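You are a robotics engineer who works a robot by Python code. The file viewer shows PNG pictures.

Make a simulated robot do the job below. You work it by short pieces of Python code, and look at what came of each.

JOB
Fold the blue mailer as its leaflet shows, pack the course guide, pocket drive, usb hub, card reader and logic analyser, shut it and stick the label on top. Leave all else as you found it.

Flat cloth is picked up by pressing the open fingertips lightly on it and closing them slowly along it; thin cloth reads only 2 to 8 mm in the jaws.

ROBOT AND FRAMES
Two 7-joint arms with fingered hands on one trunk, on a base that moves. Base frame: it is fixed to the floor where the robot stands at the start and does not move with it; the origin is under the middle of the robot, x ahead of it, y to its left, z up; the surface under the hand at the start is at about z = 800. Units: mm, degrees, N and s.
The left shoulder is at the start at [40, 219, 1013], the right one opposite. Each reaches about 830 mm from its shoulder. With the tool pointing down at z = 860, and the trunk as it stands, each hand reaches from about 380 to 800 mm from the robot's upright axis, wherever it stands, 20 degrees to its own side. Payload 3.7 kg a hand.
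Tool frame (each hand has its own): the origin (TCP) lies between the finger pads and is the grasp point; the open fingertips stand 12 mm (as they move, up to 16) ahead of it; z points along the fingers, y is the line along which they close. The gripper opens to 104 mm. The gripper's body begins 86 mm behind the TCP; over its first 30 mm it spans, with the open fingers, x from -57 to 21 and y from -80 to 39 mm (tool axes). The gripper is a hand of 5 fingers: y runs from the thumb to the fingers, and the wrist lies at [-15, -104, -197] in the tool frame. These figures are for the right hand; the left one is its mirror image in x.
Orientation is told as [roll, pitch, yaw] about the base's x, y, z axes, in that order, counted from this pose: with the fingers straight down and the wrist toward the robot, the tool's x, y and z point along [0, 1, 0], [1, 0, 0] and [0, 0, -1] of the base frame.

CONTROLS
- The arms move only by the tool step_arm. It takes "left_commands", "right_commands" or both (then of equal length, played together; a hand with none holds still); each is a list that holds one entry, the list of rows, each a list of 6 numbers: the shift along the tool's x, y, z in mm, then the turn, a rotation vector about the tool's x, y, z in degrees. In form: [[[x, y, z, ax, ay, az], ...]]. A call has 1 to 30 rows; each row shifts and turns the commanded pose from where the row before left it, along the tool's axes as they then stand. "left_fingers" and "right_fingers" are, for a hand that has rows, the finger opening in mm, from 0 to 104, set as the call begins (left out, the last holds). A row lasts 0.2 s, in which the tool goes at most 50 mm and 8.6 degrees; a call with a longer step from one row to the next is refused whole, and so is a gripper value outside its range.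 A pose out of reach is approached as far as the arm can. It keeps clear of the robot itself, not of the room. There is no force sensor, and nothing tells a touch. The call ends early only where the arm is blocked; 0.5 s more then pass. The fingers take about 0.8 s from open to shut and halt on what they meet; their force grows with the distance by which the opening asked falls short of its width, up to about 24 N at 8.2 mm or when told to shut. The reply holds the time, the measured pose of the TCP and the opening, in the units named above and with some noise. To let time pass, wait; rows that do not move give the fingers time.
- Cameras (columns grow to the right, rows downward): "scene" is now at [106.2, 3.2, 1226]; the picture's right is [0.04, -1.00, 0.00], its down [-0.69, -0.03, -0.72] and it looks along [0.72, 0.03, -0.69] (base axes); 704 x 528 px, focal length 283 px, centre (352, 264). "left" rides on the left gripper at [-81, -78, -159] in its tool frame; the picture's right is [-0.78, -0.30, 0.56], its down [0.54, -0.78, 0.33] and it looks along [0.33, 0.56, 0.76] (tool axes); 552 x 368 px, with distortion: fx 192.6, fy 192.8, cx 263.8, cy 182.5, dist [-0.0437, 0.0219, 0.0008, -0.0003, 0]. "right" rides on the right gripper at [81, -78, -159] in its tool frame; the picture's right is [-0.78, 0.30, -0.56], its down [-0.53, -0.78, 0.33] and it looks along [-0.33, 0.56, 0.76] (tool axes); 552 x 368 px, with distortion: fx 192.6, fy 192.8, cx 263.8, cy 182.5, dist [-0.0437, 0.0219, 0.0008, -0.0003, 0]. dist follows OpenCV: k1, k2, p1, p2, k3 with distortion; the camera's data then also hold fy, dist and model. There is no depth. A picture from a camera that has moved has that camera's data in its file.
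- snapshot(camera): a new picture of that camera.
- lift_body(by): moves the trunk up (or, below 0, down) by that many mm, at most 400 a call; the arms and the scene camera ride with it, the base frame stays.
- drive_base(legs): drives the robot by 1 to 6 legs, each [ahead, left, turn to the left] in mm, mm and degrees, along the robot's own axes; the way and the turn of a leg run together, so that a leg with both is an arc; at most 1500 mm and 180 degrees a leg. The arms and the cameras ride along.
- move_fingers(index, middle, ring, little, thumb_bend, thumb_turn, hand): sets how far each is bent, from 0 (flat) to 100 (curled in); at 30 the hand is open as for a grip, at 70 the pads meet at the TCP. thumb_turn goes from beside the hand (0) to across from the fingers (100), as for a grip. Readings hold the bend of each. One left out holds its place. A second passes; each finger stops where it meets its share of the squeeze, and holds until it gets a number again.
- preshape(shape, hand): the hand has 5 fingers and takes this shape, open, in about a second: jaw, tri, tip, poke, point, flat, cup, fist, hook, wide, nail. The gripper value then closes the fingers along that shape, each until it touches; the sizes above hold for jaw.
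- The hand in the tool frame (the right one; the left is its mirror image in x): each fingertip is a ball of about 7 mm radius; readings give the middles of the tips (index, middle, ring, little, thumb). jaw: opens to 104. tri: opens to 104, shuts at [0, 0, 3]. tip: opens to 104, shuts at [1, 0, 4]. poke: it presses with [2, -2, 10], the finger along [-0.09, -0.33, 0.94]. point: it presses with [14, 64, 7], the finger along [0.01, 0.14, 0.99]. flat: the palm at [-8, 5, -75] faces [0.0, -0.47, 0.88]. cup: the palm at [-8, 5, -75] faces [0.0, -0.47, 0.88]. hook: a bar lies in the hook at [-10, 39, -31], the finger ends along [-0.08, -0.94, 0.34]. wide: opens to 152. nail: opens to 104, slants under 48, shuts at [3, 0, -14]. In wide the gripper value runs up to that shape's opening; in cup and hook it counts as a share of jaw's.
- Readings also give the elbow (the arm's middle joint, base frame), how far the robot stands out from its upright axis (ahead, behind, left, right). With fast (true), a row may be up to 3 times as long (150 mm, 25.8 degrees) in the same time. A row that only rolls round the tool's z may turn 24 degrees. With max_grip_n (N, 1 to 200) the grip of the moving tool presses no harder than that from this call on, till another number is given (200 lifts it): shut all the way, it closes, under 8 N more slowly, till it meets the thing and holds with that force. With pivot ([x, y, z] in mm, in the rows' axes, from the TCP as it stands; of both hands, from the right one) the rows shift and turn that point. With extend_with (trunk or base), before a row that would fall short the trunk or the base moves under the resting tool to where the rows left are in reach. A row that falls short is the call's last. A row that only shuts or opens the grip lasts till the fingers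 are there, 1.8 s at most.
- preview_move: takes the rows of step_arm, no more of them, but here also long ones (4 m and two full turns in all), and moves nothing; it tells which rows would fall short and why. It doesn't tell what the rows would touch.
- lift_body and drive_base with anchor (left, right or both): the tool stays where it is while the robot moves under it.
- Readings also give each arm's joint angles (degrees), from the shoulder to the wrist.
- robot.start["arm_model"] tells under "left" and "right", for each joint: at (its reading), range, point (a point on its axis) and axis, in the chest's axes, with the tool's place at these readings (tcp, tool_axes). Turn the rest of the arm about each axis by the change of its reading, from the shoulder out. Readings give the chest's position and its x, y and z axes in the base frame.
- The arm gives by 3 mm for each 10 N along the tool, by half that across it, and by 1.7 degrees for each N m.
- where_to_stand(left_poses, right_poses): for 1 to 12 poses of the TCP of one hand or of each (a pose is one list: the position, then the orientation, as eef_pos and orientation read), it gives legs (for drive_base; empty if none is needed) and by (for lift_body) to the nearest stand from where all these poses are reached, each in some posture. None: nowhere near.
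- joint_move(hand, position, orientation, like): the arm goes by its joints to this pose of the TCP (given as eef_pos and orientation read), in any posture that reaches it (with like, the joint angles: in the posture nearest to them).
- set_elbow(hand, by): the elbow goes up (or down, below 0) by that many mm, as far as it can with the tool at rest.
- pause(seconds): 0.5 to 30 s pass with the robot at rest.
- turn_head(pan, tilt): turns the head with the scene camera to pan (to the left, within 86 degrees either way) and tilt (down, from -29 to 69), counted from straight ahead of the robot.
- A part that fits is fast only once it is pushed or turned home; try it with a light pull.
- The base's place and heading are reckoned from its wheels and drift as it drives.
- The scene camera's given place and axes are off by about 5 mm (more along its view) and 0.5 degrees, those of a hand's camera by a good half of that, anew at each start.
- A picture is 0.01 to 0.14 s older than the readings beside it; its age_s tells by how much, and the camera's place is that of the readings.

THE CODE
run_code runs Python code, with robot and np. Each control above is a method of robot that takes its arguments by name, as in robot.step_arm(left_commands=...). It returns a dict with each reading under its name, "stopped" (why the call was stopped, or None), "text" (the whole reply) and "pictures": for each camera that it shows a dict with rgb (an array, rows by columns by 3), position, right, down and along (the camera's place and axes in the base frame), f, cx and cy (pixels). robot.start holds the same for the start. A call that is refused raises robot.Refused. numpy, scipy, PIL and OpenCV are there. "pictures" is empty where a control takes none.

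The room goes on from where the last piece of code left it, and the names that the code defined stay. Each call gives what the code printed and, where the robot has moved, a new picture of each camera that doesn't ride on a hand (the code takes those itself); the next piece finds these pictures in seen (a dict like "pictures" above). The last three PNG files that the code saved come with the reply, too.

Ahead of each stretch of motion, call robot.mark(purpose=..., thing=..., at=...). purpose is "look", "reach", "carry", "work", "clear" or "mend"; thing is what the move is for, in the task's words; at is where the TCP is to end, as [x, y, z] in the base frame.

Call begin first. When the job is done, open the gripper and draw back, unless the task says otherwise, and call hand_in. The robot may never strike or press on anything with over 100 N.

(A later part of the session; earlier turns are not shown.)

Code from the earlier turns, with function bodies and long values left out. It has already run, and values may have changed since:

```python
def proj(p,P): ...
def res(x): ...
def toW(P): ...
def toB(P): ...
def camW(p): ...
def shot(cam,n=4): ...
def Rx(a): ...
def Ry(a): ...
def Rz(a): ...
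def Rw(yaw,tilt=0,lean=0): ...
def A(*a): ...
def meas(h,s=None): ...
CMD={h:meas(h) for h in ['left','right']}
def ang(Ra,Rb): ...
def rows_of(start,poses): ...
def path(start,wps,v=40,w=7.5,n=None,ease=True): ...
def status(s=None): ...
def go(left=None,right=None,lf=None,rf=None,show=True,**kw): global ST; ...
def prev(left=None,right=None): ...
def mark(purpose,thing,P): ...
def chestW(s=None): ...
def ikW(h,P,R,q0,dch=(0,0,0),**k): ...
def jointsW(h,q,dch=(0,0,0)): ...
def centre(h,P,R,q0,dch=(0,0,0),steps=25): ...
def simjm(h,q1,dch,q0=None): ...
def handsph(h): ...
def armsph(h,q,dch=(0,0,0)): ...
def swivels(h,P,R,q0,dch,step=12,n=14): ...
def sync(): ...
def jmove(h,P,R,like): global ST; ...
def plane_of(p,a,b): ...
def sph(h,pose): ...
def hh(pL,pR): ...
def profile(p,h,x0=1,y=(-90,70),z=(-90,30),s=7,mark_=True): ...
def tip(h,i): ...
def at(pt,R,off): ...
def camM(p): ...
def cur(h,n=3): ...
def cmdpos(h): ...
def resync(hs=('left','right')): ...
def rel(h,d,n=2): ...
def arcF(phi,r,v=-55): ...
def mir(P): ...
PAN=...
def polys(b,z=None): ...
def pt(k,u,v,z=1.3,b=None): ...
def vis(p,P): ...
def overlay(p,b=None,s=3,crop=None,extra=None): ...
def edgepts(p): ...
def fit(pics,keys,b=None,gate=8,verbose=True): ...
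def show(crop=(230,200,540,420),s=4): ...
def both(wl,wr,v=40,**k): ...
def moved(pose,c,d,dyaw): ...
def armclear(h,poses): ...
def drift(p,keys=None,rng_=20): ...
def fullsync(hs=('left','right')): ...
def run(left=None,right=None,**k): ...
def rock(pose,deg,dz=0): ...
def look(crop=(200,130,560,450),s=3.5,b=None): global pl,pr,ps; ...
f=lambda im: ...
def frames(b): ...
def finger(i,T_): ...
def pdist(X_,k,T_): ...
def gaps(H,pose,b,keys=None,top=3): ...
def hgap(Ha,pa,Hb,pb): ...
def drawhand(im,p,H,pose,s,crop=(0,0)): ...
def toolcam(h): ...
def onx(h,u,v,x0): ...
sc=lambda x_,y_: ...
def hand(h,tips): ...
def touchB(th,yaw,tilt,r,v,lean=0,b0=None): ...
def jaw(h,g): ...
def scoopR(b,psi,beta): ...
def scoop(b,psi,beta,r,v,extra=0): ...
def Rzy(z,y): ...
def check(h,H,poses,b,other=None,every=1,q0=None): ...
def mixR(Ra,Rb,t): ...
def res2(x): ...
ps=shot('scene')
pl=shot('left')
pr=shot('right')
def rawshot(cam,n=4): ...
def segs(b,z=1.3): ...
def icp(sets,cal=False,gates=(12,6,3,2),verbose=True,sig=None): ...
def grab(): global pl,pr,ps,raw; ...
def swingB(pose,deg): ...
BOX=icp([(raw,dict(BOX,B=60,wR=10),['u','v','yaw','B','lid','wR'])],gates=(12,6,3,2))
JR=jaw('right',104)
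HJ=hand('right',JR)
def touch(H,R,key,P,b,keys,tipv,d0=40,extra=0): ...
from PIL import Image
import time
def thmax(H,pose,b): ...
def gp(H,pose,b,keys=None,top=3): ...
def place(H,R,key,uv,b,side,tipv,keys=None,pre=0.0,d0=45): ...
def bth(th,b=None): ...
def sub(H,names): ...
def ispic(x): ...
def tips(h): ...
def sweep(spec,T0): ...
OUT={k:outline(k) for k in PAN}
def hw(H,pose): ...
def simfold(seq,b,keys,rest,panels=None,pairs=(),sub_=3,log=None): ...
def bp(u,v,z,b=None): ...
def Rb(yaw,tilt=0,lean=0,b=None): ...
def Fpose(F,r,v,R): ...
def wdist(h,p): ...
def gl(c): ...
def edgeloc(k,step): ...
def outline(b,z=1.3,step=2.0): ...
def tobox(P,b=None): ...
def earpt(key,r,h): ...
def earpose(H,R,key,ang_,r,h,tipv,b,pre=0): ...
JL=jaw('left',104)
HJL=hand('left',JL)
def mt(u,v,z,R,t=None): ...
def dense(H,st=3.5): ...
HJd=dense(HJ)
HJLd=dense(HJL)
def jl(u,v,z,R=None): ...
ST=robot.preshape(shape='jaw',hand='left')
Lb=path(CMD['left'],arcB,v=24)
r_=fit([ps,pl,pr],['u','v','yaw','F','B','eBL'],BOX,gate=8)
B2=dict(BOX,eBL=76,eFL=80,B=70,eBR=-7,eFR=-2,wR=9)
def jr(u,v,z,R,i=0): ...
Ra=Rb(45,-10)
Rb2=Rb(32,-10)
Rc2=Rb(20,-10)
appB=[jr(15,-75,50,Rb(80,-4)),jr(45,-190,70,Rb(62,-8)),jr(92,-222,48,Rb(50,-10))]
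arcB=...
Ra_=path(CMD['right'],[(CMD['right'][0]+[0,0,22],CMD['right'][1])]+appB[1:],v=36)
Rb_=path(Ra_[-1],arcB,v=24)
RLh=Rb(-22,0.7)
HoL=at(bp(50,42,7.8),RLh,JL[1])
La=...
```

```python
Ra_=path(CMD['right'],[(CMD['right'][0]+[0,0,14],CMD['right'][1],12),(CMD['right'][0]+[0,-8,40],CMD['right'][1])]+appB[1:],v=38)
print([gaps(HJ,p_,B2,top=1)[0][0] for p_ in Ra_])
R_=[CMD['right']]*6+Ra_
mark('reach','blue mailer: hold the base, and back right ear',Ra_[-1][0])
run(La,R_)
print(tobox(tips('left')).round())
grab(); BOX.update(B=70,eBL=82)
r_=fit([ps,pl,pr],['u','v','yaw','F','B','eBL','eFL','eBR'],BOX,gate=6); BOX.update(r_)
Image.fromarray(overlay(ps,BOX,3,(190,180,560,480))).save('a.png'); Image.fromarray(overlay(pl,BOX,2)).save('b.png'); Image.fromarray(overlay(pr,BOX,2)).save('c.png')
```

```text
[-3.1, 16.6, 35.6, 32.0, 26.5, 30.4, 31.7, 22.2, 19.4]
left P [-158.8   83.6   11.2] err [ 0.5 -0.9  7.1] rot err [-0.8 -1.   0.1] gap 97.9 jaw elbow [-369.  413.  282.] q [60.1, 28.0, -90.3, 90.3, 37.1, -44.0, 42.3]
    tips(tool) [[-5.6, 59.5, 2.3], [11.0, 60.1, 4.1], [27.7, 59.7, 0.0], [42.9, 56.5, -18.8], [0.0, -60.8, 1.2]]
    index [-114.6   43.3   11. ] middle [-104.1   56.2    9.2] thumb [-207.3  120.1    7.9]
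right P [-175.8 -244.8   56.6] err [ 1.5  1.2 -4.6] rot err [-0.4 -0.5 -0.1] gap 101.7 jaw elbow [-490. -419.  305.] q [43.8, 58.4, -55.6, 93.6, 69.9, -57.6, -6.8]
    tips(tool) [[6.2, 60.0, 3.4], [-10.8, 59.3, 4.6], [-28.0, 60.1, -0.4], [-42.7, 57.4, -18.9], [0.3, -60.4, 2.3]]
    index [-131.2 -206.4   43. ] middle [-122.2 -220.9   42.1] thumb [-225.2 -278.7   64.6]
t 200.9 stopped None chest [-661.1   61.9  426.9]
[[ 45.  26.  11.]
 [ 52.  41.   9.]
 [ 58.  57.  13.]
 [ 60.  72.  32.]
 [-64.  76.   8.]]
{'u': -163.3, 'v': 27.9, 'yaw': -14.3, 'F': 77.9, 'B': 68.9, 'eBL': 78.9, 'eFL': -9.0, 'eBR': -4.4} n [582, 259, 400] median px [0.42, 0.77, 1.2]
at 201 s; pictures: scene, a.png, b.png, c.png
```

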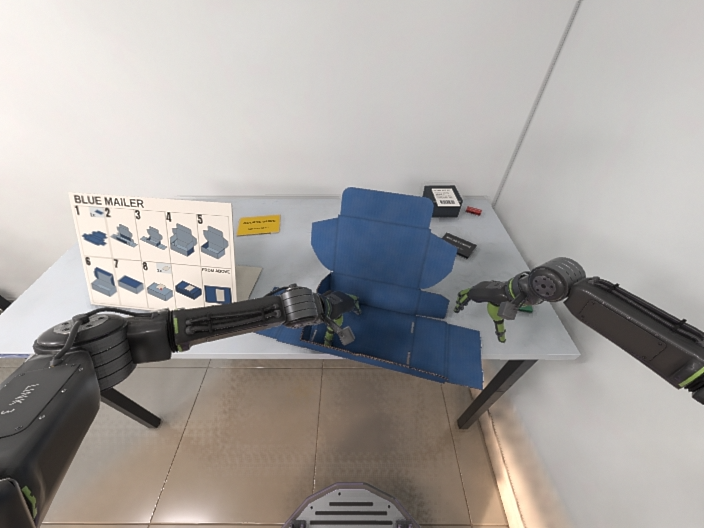

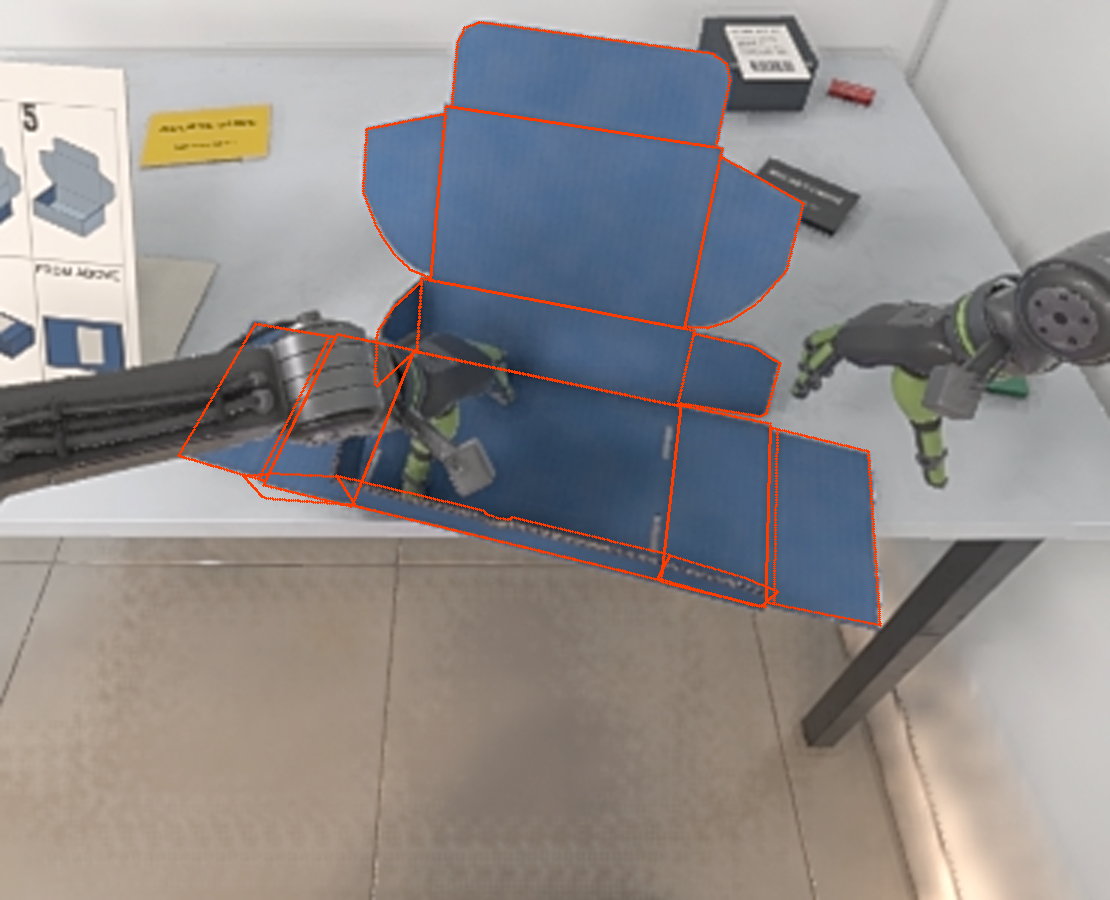

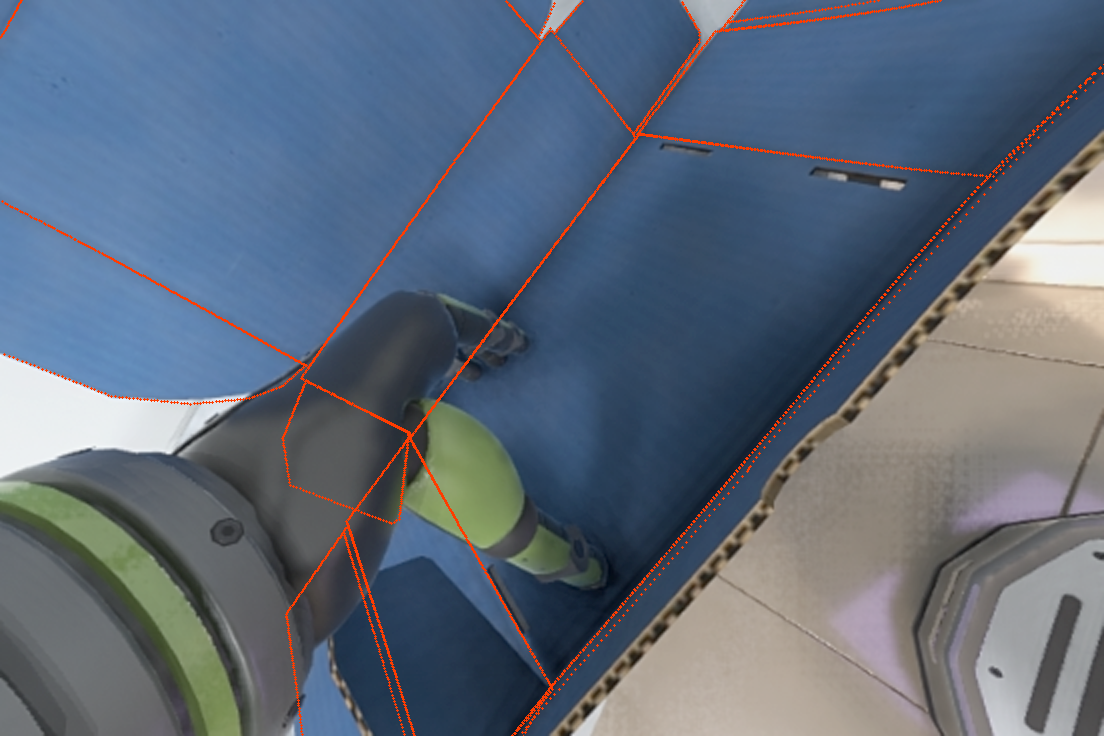

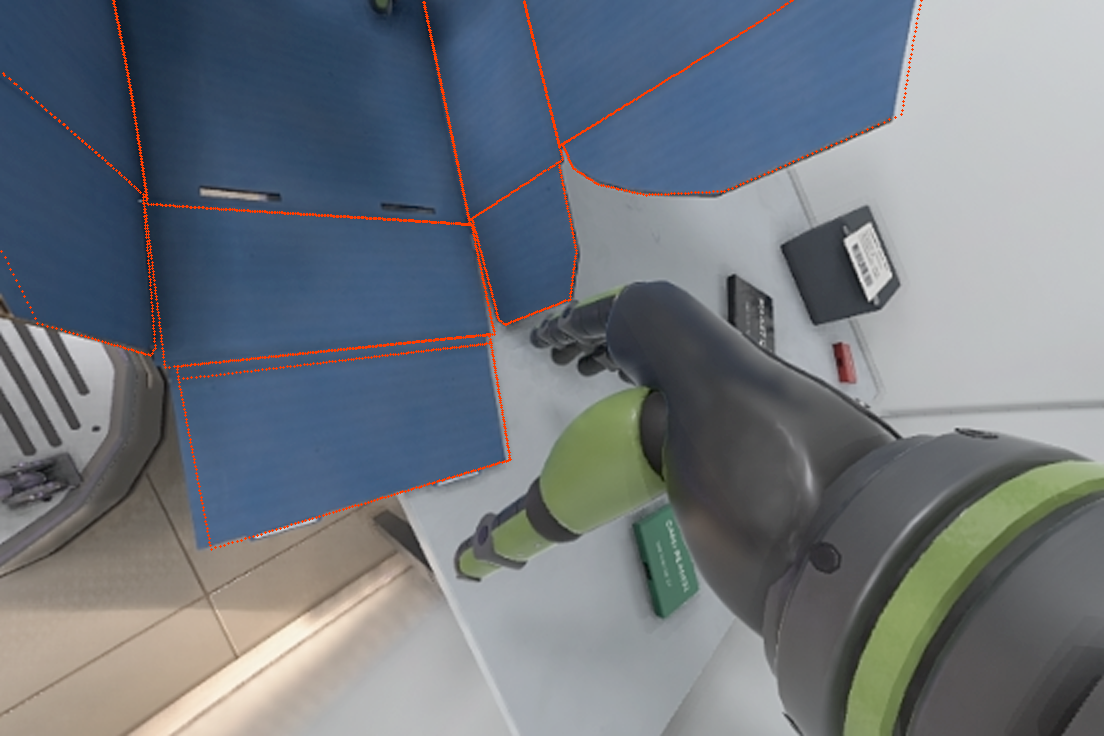

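```python
BOX.update(eFL=80,F=75,u=-164.5,v=29.5,yaw=-15,eBR=-7)
b_=dict(BOX)
o_=icp([(raw,b_,['u','v','yaw','F','B','lid','eBR','eFR','eBL','eFL','wR'])],gates=(6,4,2.5))
print(type(o_)); print(o_ if not isinstance(o_,tuple) else [type(x) for x in o_]); print({k:round(float(v),1) for k,v in b_.items()})
```

```text
u -164.0(0.4) v 28.5(0.3) yaw -14.5(0.1) F 67.8(7.8) B 65.1(0.8) lid 3.1(1.2) eBR -4.8(0.5) eFR 2.1(3.4) eBL 80.2(1.6) eFL 80.0(25.0) wR 7.6(0.9)
  n,px [(581, 0.39), (258, 0.44), (392, 0.88)]
<class 'dict'>
{'u': -163.9943303832441, 'v': 28.494367460737514, 'yaw': -14.455552982418617, 'F': 67.83461124003007, 'B': 65.10734622562546, 'lid': 3.058197969290799, 'tuck': 0.6075403596294907, 'eFL': 80.0, 'eBL': 80.17049850704467, 'oL': 0.0, 'sL': 0.0, 'iL': 0.0, 'wL': -0.6769177042930448, 'eFR': 2.125344606150724, 'eBR': -4.773899175981969, 'oR': 0.0, 'sR': 0.0, 'iR': 0.0, 'wR': 7.594306000925412, 'pitch': 0.0, 'dz': 0.0}
{'u': -164.5, 'v': 29.5, 'yaw': -15.0, 'F': 75.0, 'B': 68.9, 'lid': -3.8, 'tuck': 0.6, 'eFL': 80.0, 'eBL': 78.9, 'oL': 0.0, 'sL': 0.0, 'iL': 0.0, 'wL': -0.7, 'eFR': -2.0, 'eBR': -7.0, 'oR': 0.0, 'sR': 0.0, 'iR': 0.0, 'wR': 9.0, 'pitch': 0.0, 'dz': 0.0}
at 201 s; pictures: none, as the robot has not moved
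```

```python
BOX.update(u=-164,v=28.6,yaw=-14.5,B=67,lid=0,F=73,eBR=-5,eFR=0,eBL=80,wR=8)
arcB=[jr(124,-210,36,Ra),jr(118,-184,34,Ra),jr(82,-184,37,Ra),jr(50,-166,41,Rb2),jr(32,-134,43,Rb2),jr(34,-104,40,Rc2),jr(47,-80,37,Rc2),jr(57,-73,36,Rc2)]
Rb_=path(CMD['right'],arcB,v=24)
o3_,rs_=simfold([[(HJd,p_)] for p_ in [CMD['right']]+Rb_],BOX,['B','eBR','lid','wR'],{'B':67,'eBR':-5,'lid':0,'wR':8},sub_=2)
print([(round(x['B']),round(x['eBR'])) for x in o3_],[gp(HJ,p_,x,['F','eFR'],1)[0][0] for p_,x in zip(Rb_,o3_[1:])],min(hgap(HJ,p_,HJL,meas('left')) for p_ in Rb_))
assert 138<o3_[-1]['eBR']<153
mark('work','blue mailer: fold the back right ear in',Rb_[-1][0])
run(None,Rb_)
grab(); BOX.update(B=o3_[-1]['B'],eBR=o3_[-1]['eBR'])
Image.fromarray(overlay(ps,BOX,3,(190,180,560,480))).save('a.png'); Image.fromarray(overlay(pl,BOX,2)).save('b.png'); Image.fromarray(overlay(pr,BOX,2)).save('c.png')
```

```text
[(67, -5), (67, -5), (67, -5), (67, -5), (71, 5), (74, 27), (74, 41), (73, 57), (70, 76), (67, 92), (65, 106), (63, 120), (63, 140), (61, 149)] [158.7, 160.8, 145.3, 131.8, 111.9, 86.0, 58.2, 38.1, 25.5, 18.9, 17.4, 28.7, 37.3] (41, 'cam', 'cam')
left P [-156.    81.2   11.5] err [ 3.4 -3.2  7.4] rot err [-0.7 -1.  -0.5] gap 94.3 jaw elbow [-369.  412.  284.] q [60.4, 27.8, -90.4, 89.9, 37.9, -43.7, 41.5]
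    tips(tool) [[-5.6, 59.5, 2.3], [11.1, 57.5, 4.1], [27.7, 59.7, 0.0], [42.9, 56.5, -18.8], [-0.4, -59.3, 1.2]]
    index [-112.2   40.5   11.2] middle [-103.5   54.9    9.3] thumb [-203.2  117.     8.3]
right P [-184.2  -65.8   46. ] err [-0.3  1.5 -3.2] rot err [-0.2 -0.5  0. ] gap 102.1 jaw elbow [-429. -325.  235.] q [42.7, 34.2, -59.9, 103.4, 31.6, -79.9, 51.7]
    tips(tool) [[6.3, 58.7, 2.6], [-10.8, 59.3, 4.6], [-28.0, 60.1, -0.4], [-42.7, 57.4, -18.9], [0.3, -60.4, 2.3]]
    index [-127.5  -54.6   33.7] middle [-125.8  -71.6   31.7] thumb [-244.   -70.7   53.7]
t 204.8 stopped None chest [-659.4   62.   427.5]
at 210 s; pictures: scene, a.png, b.png, c.png
```

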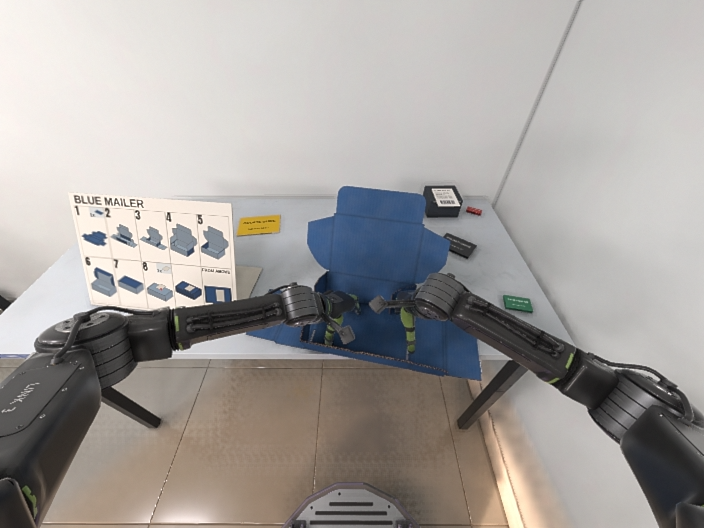

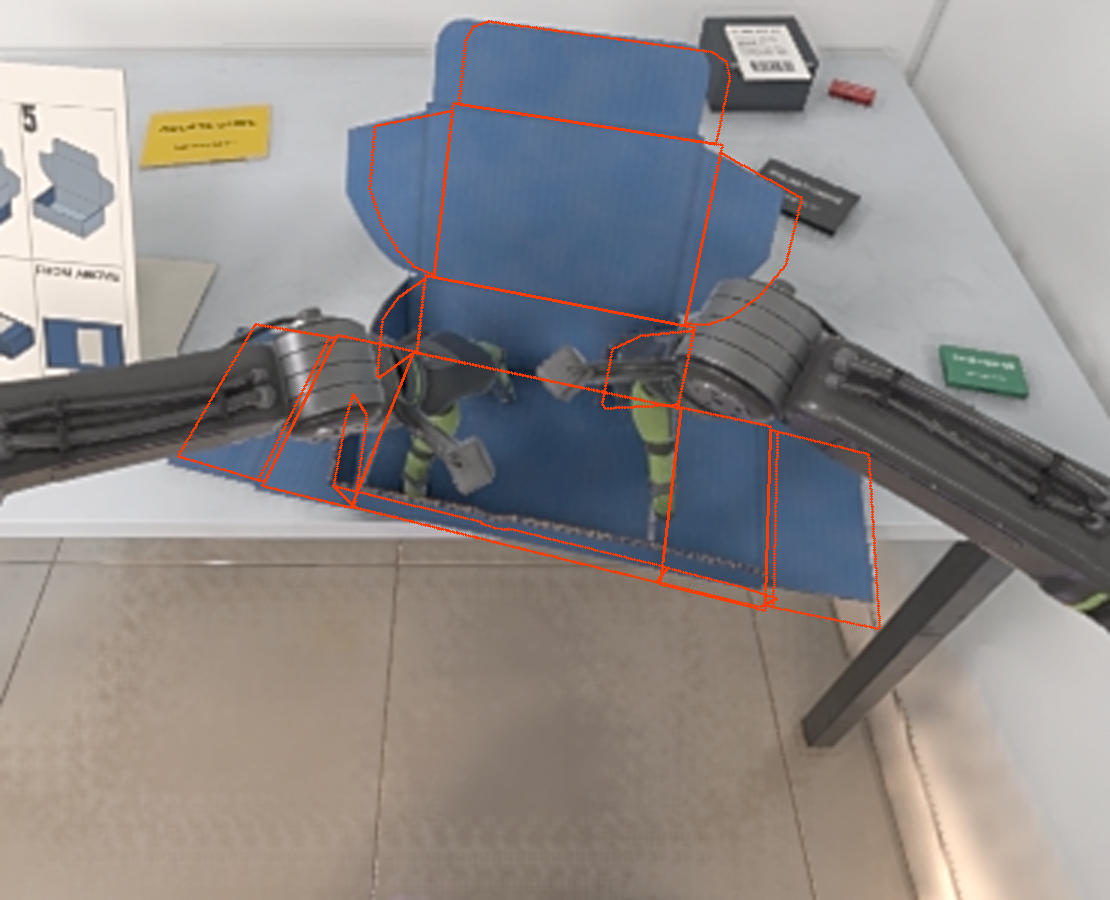

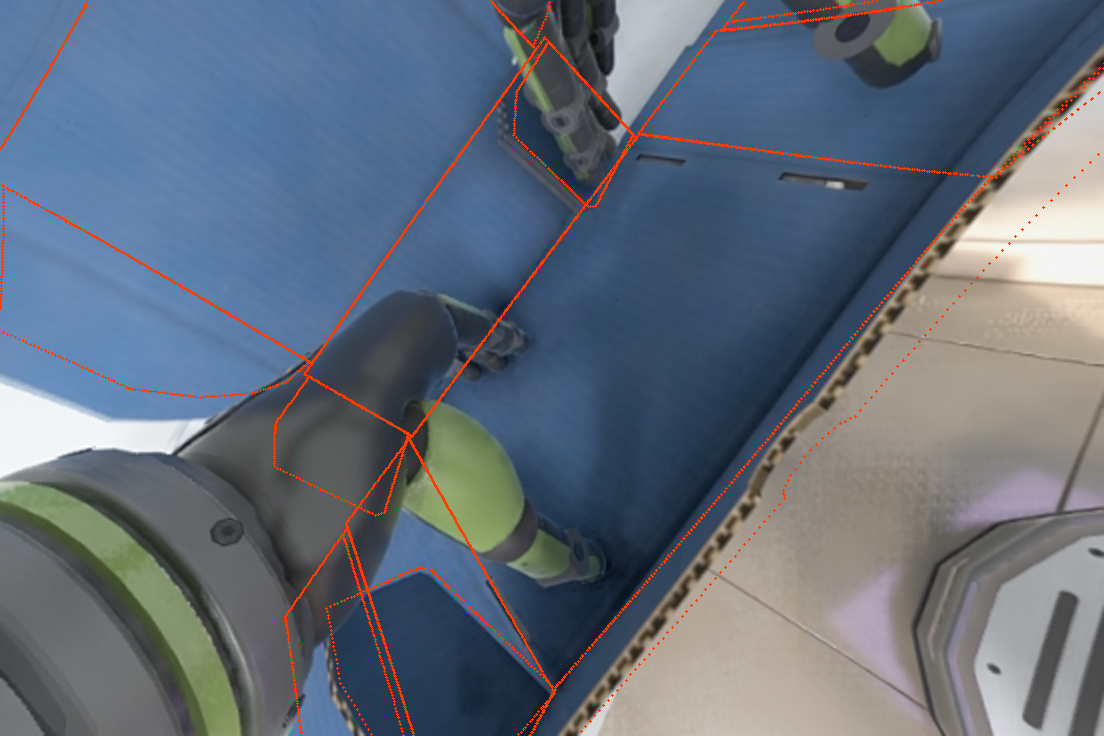

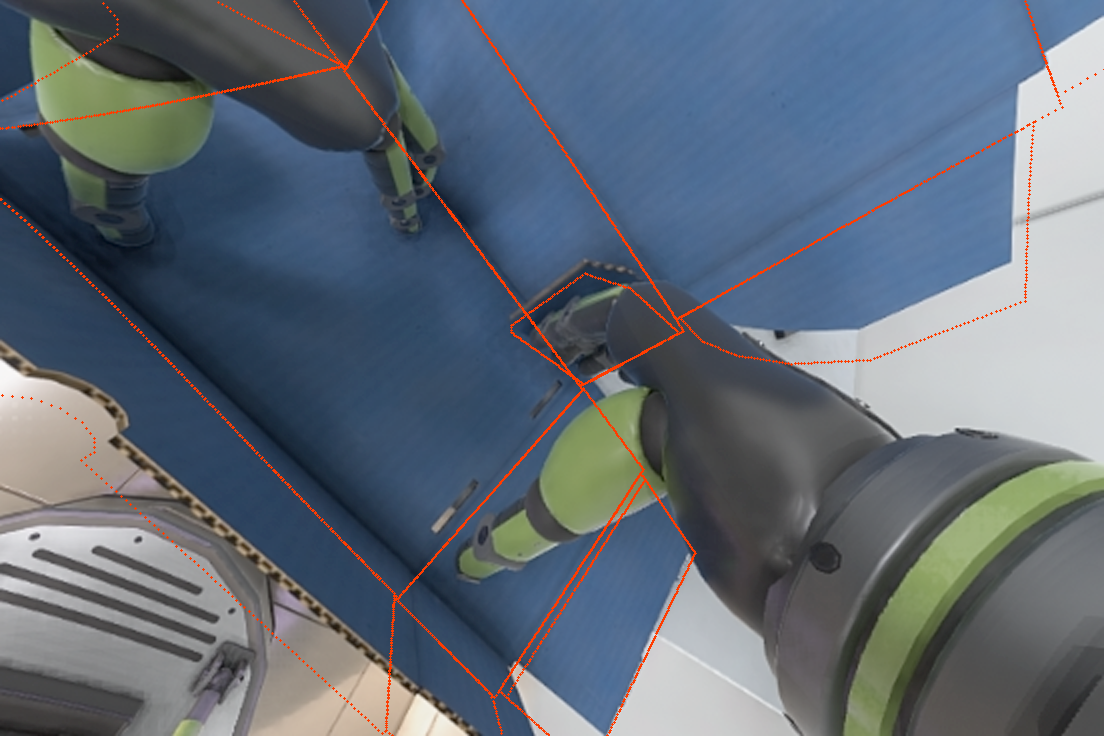

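```python
r_=fit([ps,pl,pr],['u','v','yaw'],dict(BOX,u=-159,v=32,yaw=-11,B=64),gate=8); BOX.update(r_)
r_=icp([(raw,dict(BOX),['u','v','yaw','B','lid','F','eFR'])],gates=(6,4,2.5)); BOX.update(r_)
for a_ in (130,135,140,145): print(a_,(np.array(proj(pl,pt('eBR',87,-197,1.3,dict(BOX,eBR=a_))))*2).round())
Image.fromarray(overlay(pl,BOX,2)).save('b.png'); Image.fromarray(overlay(pr,BOX,2)).save('c.png')
print(tobox(tips('left')).round(),tobox(tips('right')).round())
```

```text
{'u': -157.3, 'v': 33.9, 'yaw': -11.4} n [479, 214, 489] median px [0.41, 0.58, 1.73]
u -158.5(0.3) v 32.1(0.2) yaw -11.6(0.1) B 61.1(0.8) lid -0.1(1.2) F 74.3(1.3) eFR -0.1(0.6)
  n,px [(419, 0.32), (150, 0.22), (603, 0.23)]
130 [[605. 183.]]
135 [[596. 192.]]
140 [[588. 200.]]
145 [[580. 208.]]
[[ 44.  18.  11.]
 [ 49.  33.   9.]
 [ 58.  47.  14.]
 [ 62.  63.  32.]
 [-61.  74.   8.]] [[  48.  -79.   34.]
 [  53.  -95.   32.]
 [  59. -111.   37.]
 [  64. -125.   55.]
 [ -63. -118.   54.]]
at 210 s; pictures: b.png, c.png
```

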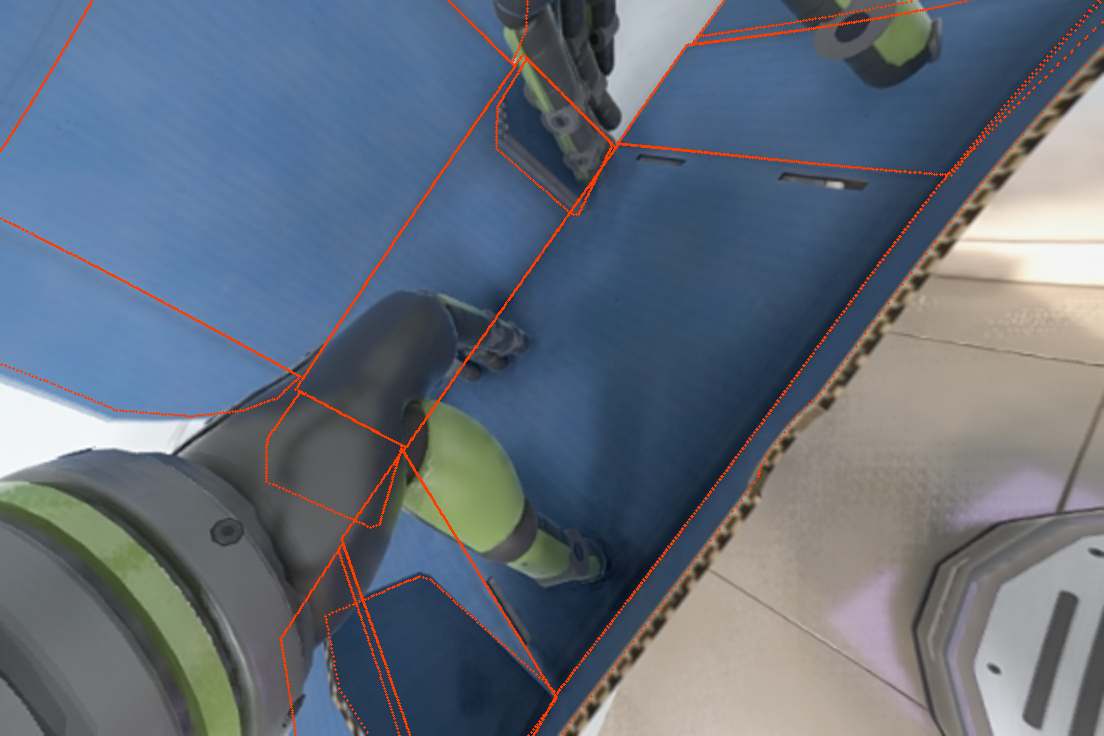

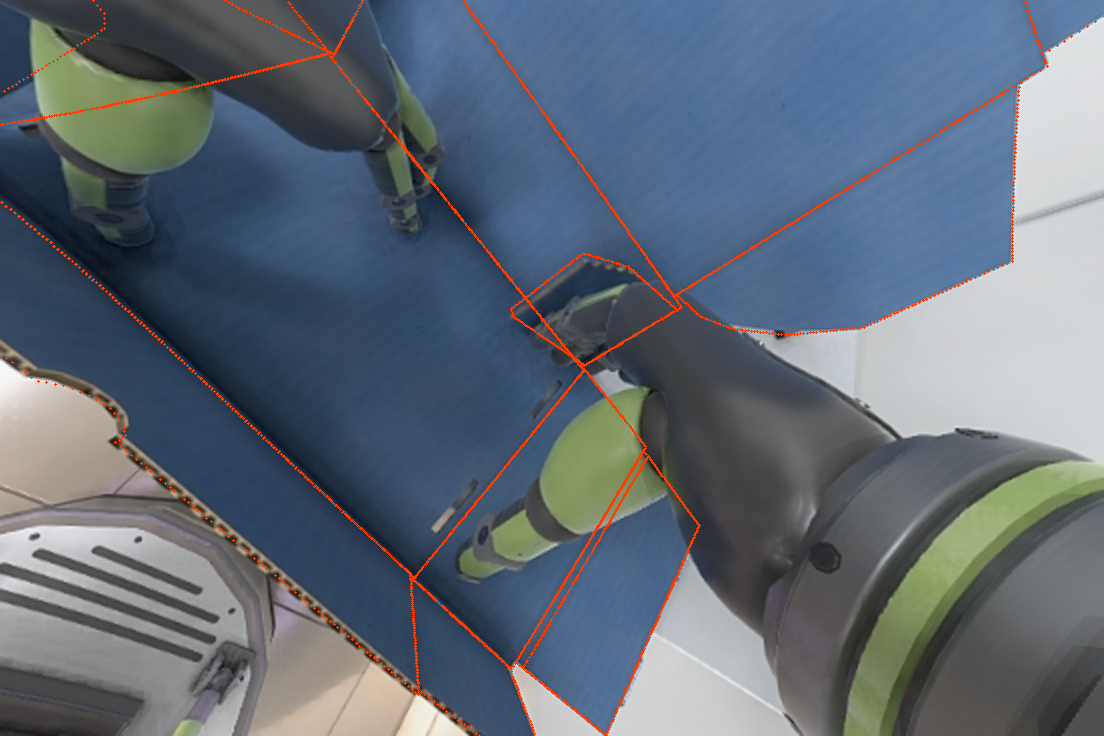

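```python
BOX['eBR']=144
B2=dict(BOX,B=66,eBR=80)
RT=Rb(38,30)
def jt(u,v,z,R): return jr(u,v,z,R,4)
wa=[jr(36,-102,44,Rb(24,-10)),jr(26,-146,60,Rb(36,-4)),jt(-75,-232,58,Rb(42,12)),jt(-122,-218,42,Rb(40,26)),jt(-124,-184,34,RT)]
Ra_=path(CMD['right'],wa,v=34)
o3_,rs_=simfold([[(HJd,p_)] for p_ in [meas('right')]+Ra_],BOX,['B','eBR'],{'B':66,'eBR':80},log=3,sub_=2)
arcF=[jt(-100,-182,34,RT),jt(-66,-176,39,RT),jt(-40,-152,42,RT),jt(-26,-120,40,RT),jt(-34,-88,34,Rb(42,30)),jt(-50,-71,31,Rb(45,30))]
Rb_=path(Ra_[-1],arcF,v=24)
o4_,rs_=simfold([[(HJd,p_)] for p_ in [Ra_[-1]]+Rb_],B2,['F','eFR'],{'F':74,'eFR':0},log=3,sub_=2)
print(armclear('right',Ra_+Rb_),[hgap(HJ,p_,HJL,meas('left')) for p_ in Rb_[-4:]])
```

```text
{'B': 63, 'eBR': 141} [(-0.2, 'eBR', 'index3'), (24.4, 'F', 'thumb3'), (24.6, 'base', 'middle3')]
{'B': 63, 'eBR': 128} [(-0.0, 'eBR', 'index3'), (23.2, 'eFR', 'thumb3'), (26.2, 'F', 'thumb3')]
{'B': 65, 'eBR': 105} [(-0.0, 'eBR', 'index2'), (22.3, 'eFR', 'thumb3'), (40.0, 'oR', 'middle3')]
{'B': 66, 'eBR': 83} [(0.0, 'eBR', 'index2'), (28.6, 'eFR', 'thumb3'), (48.8, 'oR', 'middle3')]
{'B': 66, 'eBR': 80} [(5.4, 'eBR', 'index3'), (31.5, 'eFR', 'thumb3'), (58.2, 'iR', 'thumb3')]
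{'B': 66, 'eBR': 80} [(13.6, 'eBR', 'index3'), (32.0, 'eFR', 'thumb3'), (53.6, 'iR', 'thumb3')]
{'B': 66, 'eBR': 80} [(27.0, 'eBR', 'middle3'), (27.2, 'eFR', 'thumb3'), (46.9, 'iR', 'thumb3')]
{'B': 66, 'eBR': 80} [(23.0, 'eFR', 'thumb3'), (49.9, 'iR', 'thumb3'), (51.6, 'oR', 'thumb3')]
{'B': 66, 'eBR': 80} [(21.0, 'eFR', 'thumb3'), (47.6, 'oR', 'thumb3'), (50.5, 'sR', 'thumb3')]
{'B': 66, 'eBR': 80} [(21.8, 'eFR', 'thumb3'), (44.6, 'oR', 'thumb3'), (50.9, 'F', 'index3')]
{'F': 74, 'eFR': 0} [(21.7, 'eFR', 'thumb3'), (44.6, 'oR', 'thumb3'), (51.0, 'sR', 'thumb3')]
{'F': 74, 'eFR': 0} [(11.4, 'eFR', 'thumb3'), (37.0, 'oR', 'thumb3'), (43.6, 'sR', 'thumb3')]
{'F': 75, 'eFR': 8} [(-0.0, 'eFR', 'thumb3'), (25.0, 'eBR', 'ring3'), (27.3, 'oR', 'thumb3')]
{'F': 78, 'eFR': 28} [(-0.1, 'eFR', 'thumb3'), (10.4, 'eBR', 'ring3'), (29.8, 'oR', 'thumb3')]
{'F': 78, 'eFR': 48} [(-0.1, 'eFR', 'thumb3'), (11.4, 'eBR', 'ring3'), (32.4, 'oR', 'thumb3')]
{'F': 76, 'eFR': 70} [(-0.1, 'eFR', 'thumb3'), (21.0, 'eBR', 'ring3'), (33.6, 'oR', 'thumb3')]
{'F': 74, 'eFR': 90} [(-0.2, 'eFR', 'thumb3'), (31.7, 'eBR', 'little3'), (32.6, 'oR', 'thumb3')]
{'F': 72, 'eFR': 107} [(-0.2, 'eFR', 'thumb3'), (30.4, 'base', 'thumb3'), (32.7, 'oR', 'thumb3')]
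{'F': 71, 'eFR': 125} [(-0.2, 'eFR', 'thumb3'), (26.5, 'base', 'thumb3'), (29.1, 'table', 'thumb3')]
{'F': 70, 'eFR': 140} [(-0.2, 'eFR', 'thumb3'), (23.7, 'base', 'thumb3'), (26.3, 'table', 'thumb3')]
{'F': 69, 'eFR': 149} [(-0.2, 'eFR', 'thumb3'), (22.6, 'base', 'thumb3'), (25.2, 'table', 'thumb3')]
(array([141., 108.,  75.,  58.,  45.,  36.,  33.,  51.,  68.,  68.,  70.,  71.,  76.,  88., 102., 114., 124., 130., 132.]), array([ 23.,  39., -55., 110.,   1., -31.,  44.])) [(59, 'index3', 'index1'), (36, 'index3', 'index1'), (16, 'index3', 'index1'), (7, 'index3', 'index1')]
at 210 s; pictures: none, as the robot has not moved
```

```python
arcF=[jt(-100,-182,34,RT),jt(-66,-176,39,RT),jt(-40,-152,42,RT),jt(-26,-120,40,Rb(36,30)),jt(-33,-89,34,Rb(34,30)),jt(-47,-73,31,Rb(33,30))]
Rall=path(CMD['right'],wa+[(p_[0],p_[1],24) for p_ in arcF],v=34)
o4_,rs_=simfold([[(HJd,p_)] for p_ in Rall[8:]],B2,['F','eFR'],{'F':74,'eFR':0},sub_=2)
print([(round(x['F']),round(x['eFR'])) for x in o4_],min(hgap(HJ,p_,HJL,meas('left')) for p_ in Rall))
assert 138<o4_[-1]['eFR']<152
mark('work','blue mailer: fold the front right ear in',Rall[-1][0])
run(None,Rall)
grab(); BOX.update(B=65,eBR=80,F=o4_[-1]['F'],eFR=o4_[-1]['eFR'])
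r_=fit([ps,pl,pr],['u','v','yaw'],BOX,gate=8); r_=icp([(raw,r_,['u','v','yaw','B','lid','F'])],gates=(6,4,2.5)); BOX.update(r_)
Image.fromarray(overlay(ps,BOX,3,(190,180,560,480))).save('a.png'); Image.fromarray(overlay(pl,BOX,2)).save('b.png'); Image.fromarray(overlay(pr,BOX,2)).save('c.png')
```

```text
[(74, 0), (75, 6), (78, 28), (78, 50), (76, 73), (74, 95), (72, 115), (67, 135), (65, 145)] (26, 'index3', 'index1')
left P [-157.1   82.4   11.2] err [ 2.2 -2.1  7.1] rot err [-0.7 -0.7 -0.6] gap 94.4 jaw elbow [-369.  412.  284.] q [60.6, 27.8, -90.5, 89.9, 38.5, -43.9, 41.2]
    tips(tool) [[-5.6, 59.5, 2.3], [11.2, 58.7, 3.8], [27.7, 59.7, 0.0], [42.9, 56.5, -18.8], [-1.1, -56.8, 1.1]]
    index [-113.4   41.6   10.7] middle [-103.8   55.3    9.1] thumb [-202.7  116.2    8.4]
right P [-168.2   -9.4   62.3] err [ 3.6  2.  -0.4] rot err [-0.4 -0.2  0.3] gap 101.8 jaw elbow [-528. -315.  169.] q [17.0, 32.9, -48.7, 110.7, -10.3, -41.0, 49.1]
    tips(tool) [[5.3, 59.1, 3.1], [-10.8, 59.3, 4.6], [-28.0, 60.1, -0.4], [-42.7, 57.4, -18.9], [0.9, -58.4, 1.7]]
    index [-121.2   15.2   89.1] middle [-114.4    0.5   88. ] thumb [-214.6  -27.2   31.6]
t 214.1 stopped None chest [-661.3   61.8  426.3]
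{'u': -157.7, 'v': 29.3, 'yaw': -11.4} n [572, 184, 522] median px [0.65, 1.02, 0.73]
u -157.4(0.2) v 33.6(0.3) yaw -11.4(0.1) B 62.8(0.6) lid -2.3(0.8) F 70.0(0.7)
  n,px [(570, 0.33), (189, 0.34), (835, 0.51)]
at 219 s; pictures: scene, a.png, b.png, c.png
```

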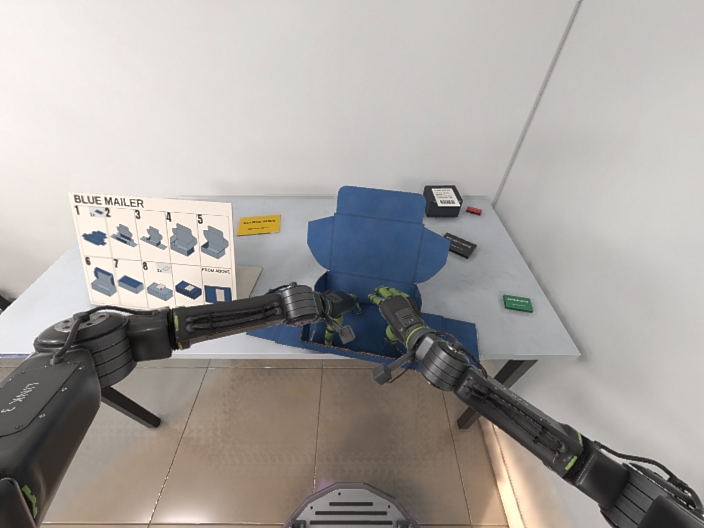

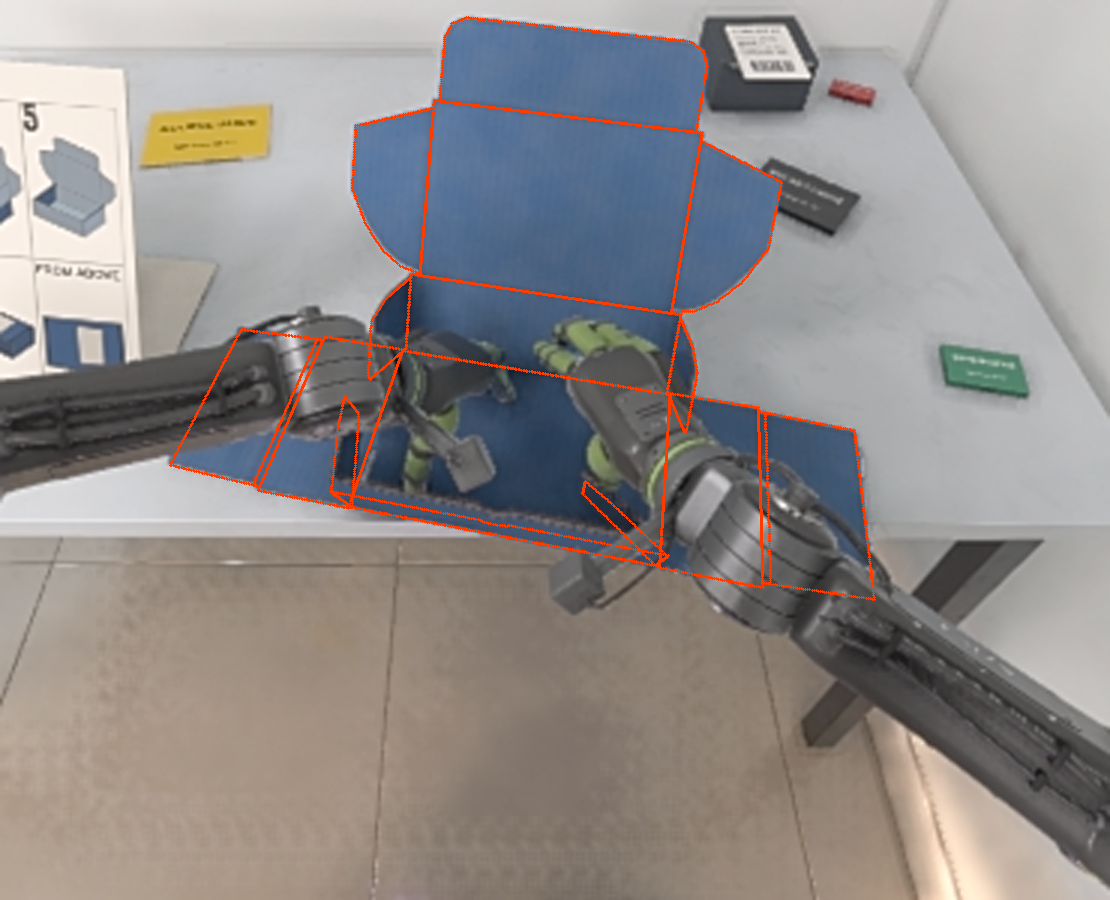

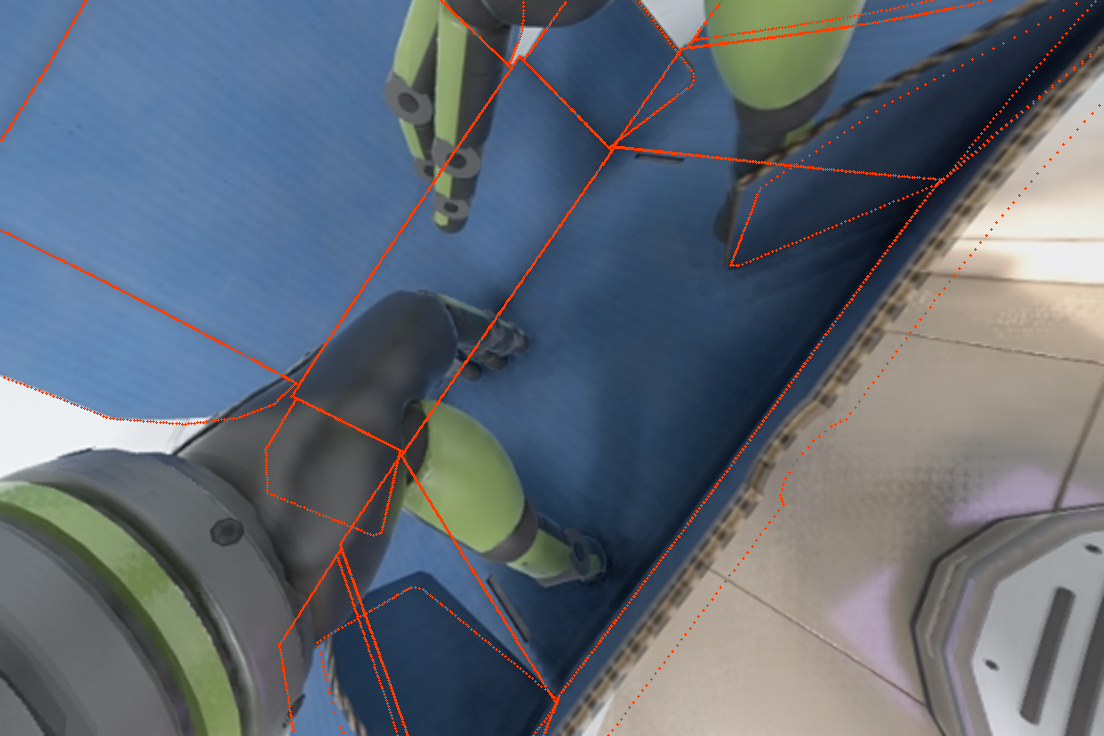

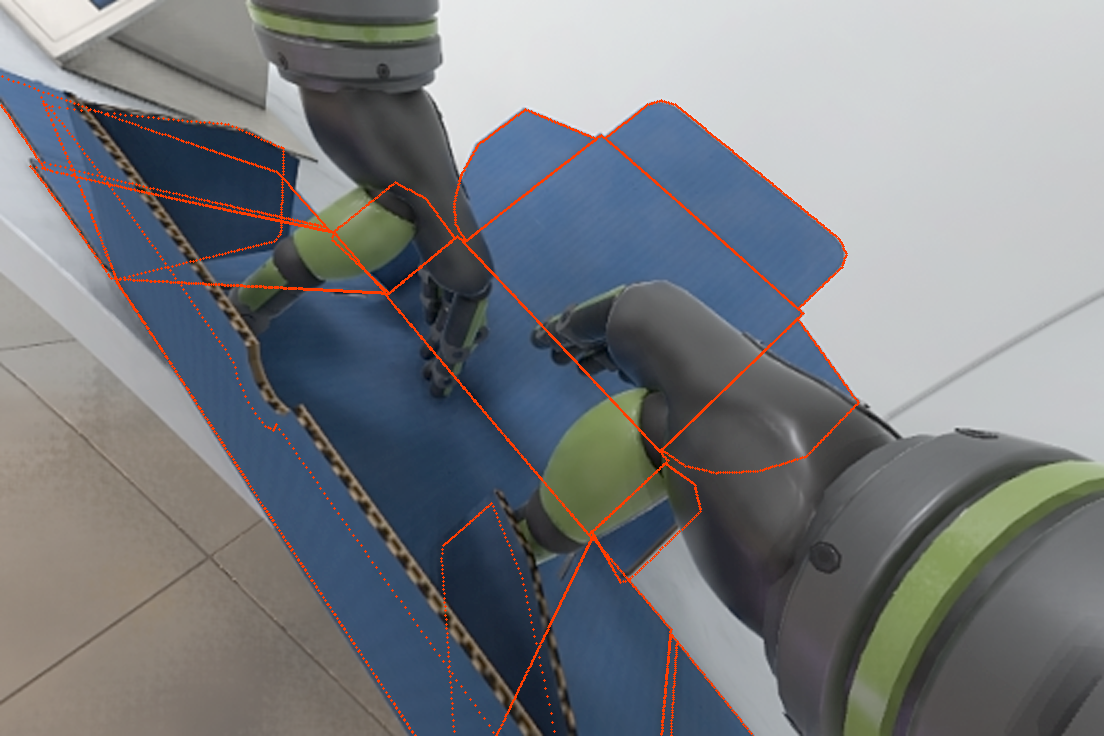

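```python
BOX.update(F=75,eFR=142)
B3=dict(BOX,eFR=80,eBR=80)
qr=np.array(ST['right_joint angles'])
def JH(h,g): return dense(hand(h,jaw(h,g)))
for yaw_ in (45,60,75):
  for tl in (45,55):
    R__=Rb(yaw_,tl)
    for z_ in np.arange(-50,0,1.0):
        p_=jr(-58,-262,z_,R__,1)
        if gp(HJ,p_,B3,['iR','sR','oR'],1)[0][0]<3: break
    q_,e_=ikW('right',*p_,qr)
    print(yaw_,tl,z_,gaps(HJ,p_,B3,top=2),tobox(p_[0]+JR@p_[1].T).round()[:,:2].tolist(),q_.round(),round(e_,1),wdist('right',p_),armclear('right',[p_])[0])
```

```text
45 45 -50.0 [(1.4, 'iR', 'middle1', (-81, -284, -10)), (24.1, 'table', 'ring3')] [[-71.0, -250.0], [-58.0, -262.0], [-47.0, -276.0], [-48.0, -297.0], [-126.0, -315.0]] [-21.  29.  -0.  73. -33.  48.  49.] 0.0 513 [120.]
45 55 -42.0 [(2.7, 'iR', 'middle1', (-85, -288, -8)), (24.6, 'table', 'ring3')] [[-71.0, -251.0], [-58.0, -262.0], [-48.0, -276.0], [-50.0, -299.0], [-115.0, -304.0]] [-15.  23.   4.  61. -32.  63.  43.] 0.0 546 [120.]
60 45 -50.0 [(0.8, 'iR', 'middle1', (-74, -289, -10)), (19.4, 'table', 'little3')] [[-73.0, -254.0], [-58.0, -262.0], [-44.0, -272.0], [-39.0, -293.0], [-110.0, -331.0]] [ -8.  41. -20.  60. -22.  61.  45.] 0.0 548 [70.]
60 55 -43.0 [(2.8, 'iR', 'middle1', (-77, -294, -9)), (20.7, 'table', 'ring3')] [[-73.0, -254.0], [-58.0, -262.0], [-45.0, -273.0], [-40.0, -295.0], [-102.0, -317.0]] [ -2.  33. -15.  44. -25.  77.  42.] 0.0 580 [69.]
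75 45 -50.0 [(2.2, 'iR', 'middle1', (-67, -292, -10)), (10.9, 'table', 'little3')] [[-75.0, -258.0], [-58.0, -262.0], [-42.0, -268.0], [-32.0, -287.0], [-91.0, -342.0]] [ 13.  43. -42.  39. -20.  79.  44.] 0.0 587 [33.]
75 55 -40.0 [(2.2, 'iR', 'middle2', (-66, -292, -10)), (11.9, 'table', 'little3')] [[-75.0, -258.0], [-58.0, -262.0], [-42.0, -269.0], [-32.0, -290.0], [-87.0, -327.0]] [ 24.  30. -38.   8. -25. 102.  38.] 2.7 615 [34.]
at 219 s; pictures: none, as the robot has not moved
```

```python
def allm(k): return np.ones(len(OUT[k]),bool)
OUT={k:np.c_[edgeloc(k,9),np.full(len(edgeloc(k,9)),1.3)] for k in PAN}
def earm(k): return np.abs(OUT[k][:,1])>135
def farm(k): return np.abs(OUT[k][:,1])>284
def sidesim(seq,b,S,rest,log=2,sub_=2):
    e1,e2='eF'+S,'eB'+S
    keys=['o'+S,'s'+S,'i'+S,e1,e2,'F','B']
    pairs=[(e,k+S,earm(e)) for e in (e1,e2) for k in 'osi']+[('i'+S,'base',farm('i'+S)),('i'+S,e1,farm('i'+S)),('i'+S,e2,farm('i'+S))]
    return simfold(seq,b,keys,rest,panels=keys,pairs=pairs,sub_=sub_,log=log)
def rest0(S,b): return {'o'+S:0,'s'+S:0,'i'+S:0,'eF'+S:b['eF'+S],'eB'+S:b['eB'+S],'F':b['F'],'B':b['B']}
def jg(h,g,i,u,v,z,R): return at(bp(u,v,z),R,jaw(h,g)[i])
S0=jg('right',104,1,-58,-262,-47,Rb(48,48))
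w1=[jg('right',104,1,-56,-252,18,Rb(50,48)),jg('right',104,1,-48,-228,68,Rb(57,50)),jg('right',104,1,-25,-192,108,Rb(70,53)),jg('right',104,1,0,-158,128,Rb(84,56))]
P1=path(S0,w1,v=30)
t0=time.time()
o1_,rs_=sidesim([[(HJd,p_)] for p_ in [S0]+P1],B3,'R',rest0('R',B3))
print(time.time()-t0)
```

```text
{'oR': 0, 'sR': 0, 'iR': 0, 'eFR': 80, 'eBR': 80, 'F': 75, 'B': 63} [(0.4, 'iR', 'middle1'), (23.4, 'table', 'ring3')]
{'oR': 4, 'sR': 2, 'iR': 2, 'eFR': 80, 'eBR': 80, 'F': 75, 'B': 63} [(-0.0, 'iR', 'middle1'), (23.1, 'table', 'ring3')]
{'oR': 11, 'sR': 6, 'iR': 5, 'eFR': 80, 'eBR': 80, 'F': 75, 'B': 63} [(-0.0, 'iR', 'middle1'), (21.3, 'table', 'ring3')]
{'oR': 17, 'sR': 9, 'iR': 9, 'eFR': 80, 'eBR': 80, 'F': 75, 'B': 63} [(-0.0, 'iR', 'middle2'), (25.6, 'sR', 'index3')]
{'oR': 29, 'sR': 9, 'iR': 8, 'eFR': 80, 'eBR': 80, 'F': 75, 'B': 63} [(-0.0, 'iR', 'index2'), (23.4, 'sR', 'index3')]
{'oR': 41, 'sR': 10, 'iR': 8, 'eFR': 80, 'eBR': 80, 'F': 75, 'B': 63} [(-0.1, 'iR', 'index3'), (25.6, 'sR', 'index3')]
{'oR': 51, 'sR': 12, 'iR': 11, 'eFR': 80, 'eBR': 80, 'F': 75, 'B': 63} [(-0.1, 'iR', 'index3'), (30.8, 'sR', 'index3')]
{'oR': 58, 'sR': 15, 'iR': 13, 'eFR': 80, 'eBR': 80, 'F': 75, 'B': 63} [(-0.1, 'iR', 'index3'), (28.6, 'table', 'thumb3')]
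{'oR': 62, 'sR': 19, 'iR': 16, 'eFR': 81, 'eBR': 80, 'F': 75, 'B': 63} [(-0.1, 'iR', 'index3'), (22.5, 'table', 'thumb3')]
{'oR': 63, 'sR': 22, 'iR': 18, 'eFR': 81, 'eBR': 80, 'F': 75, 'B': 63} [(-0.1, 'iR', 'index3'), (24.7, 'table', 'thumb3')]
43.4939227104187
at 219 s; pictures: none, as the robot has not moved
```

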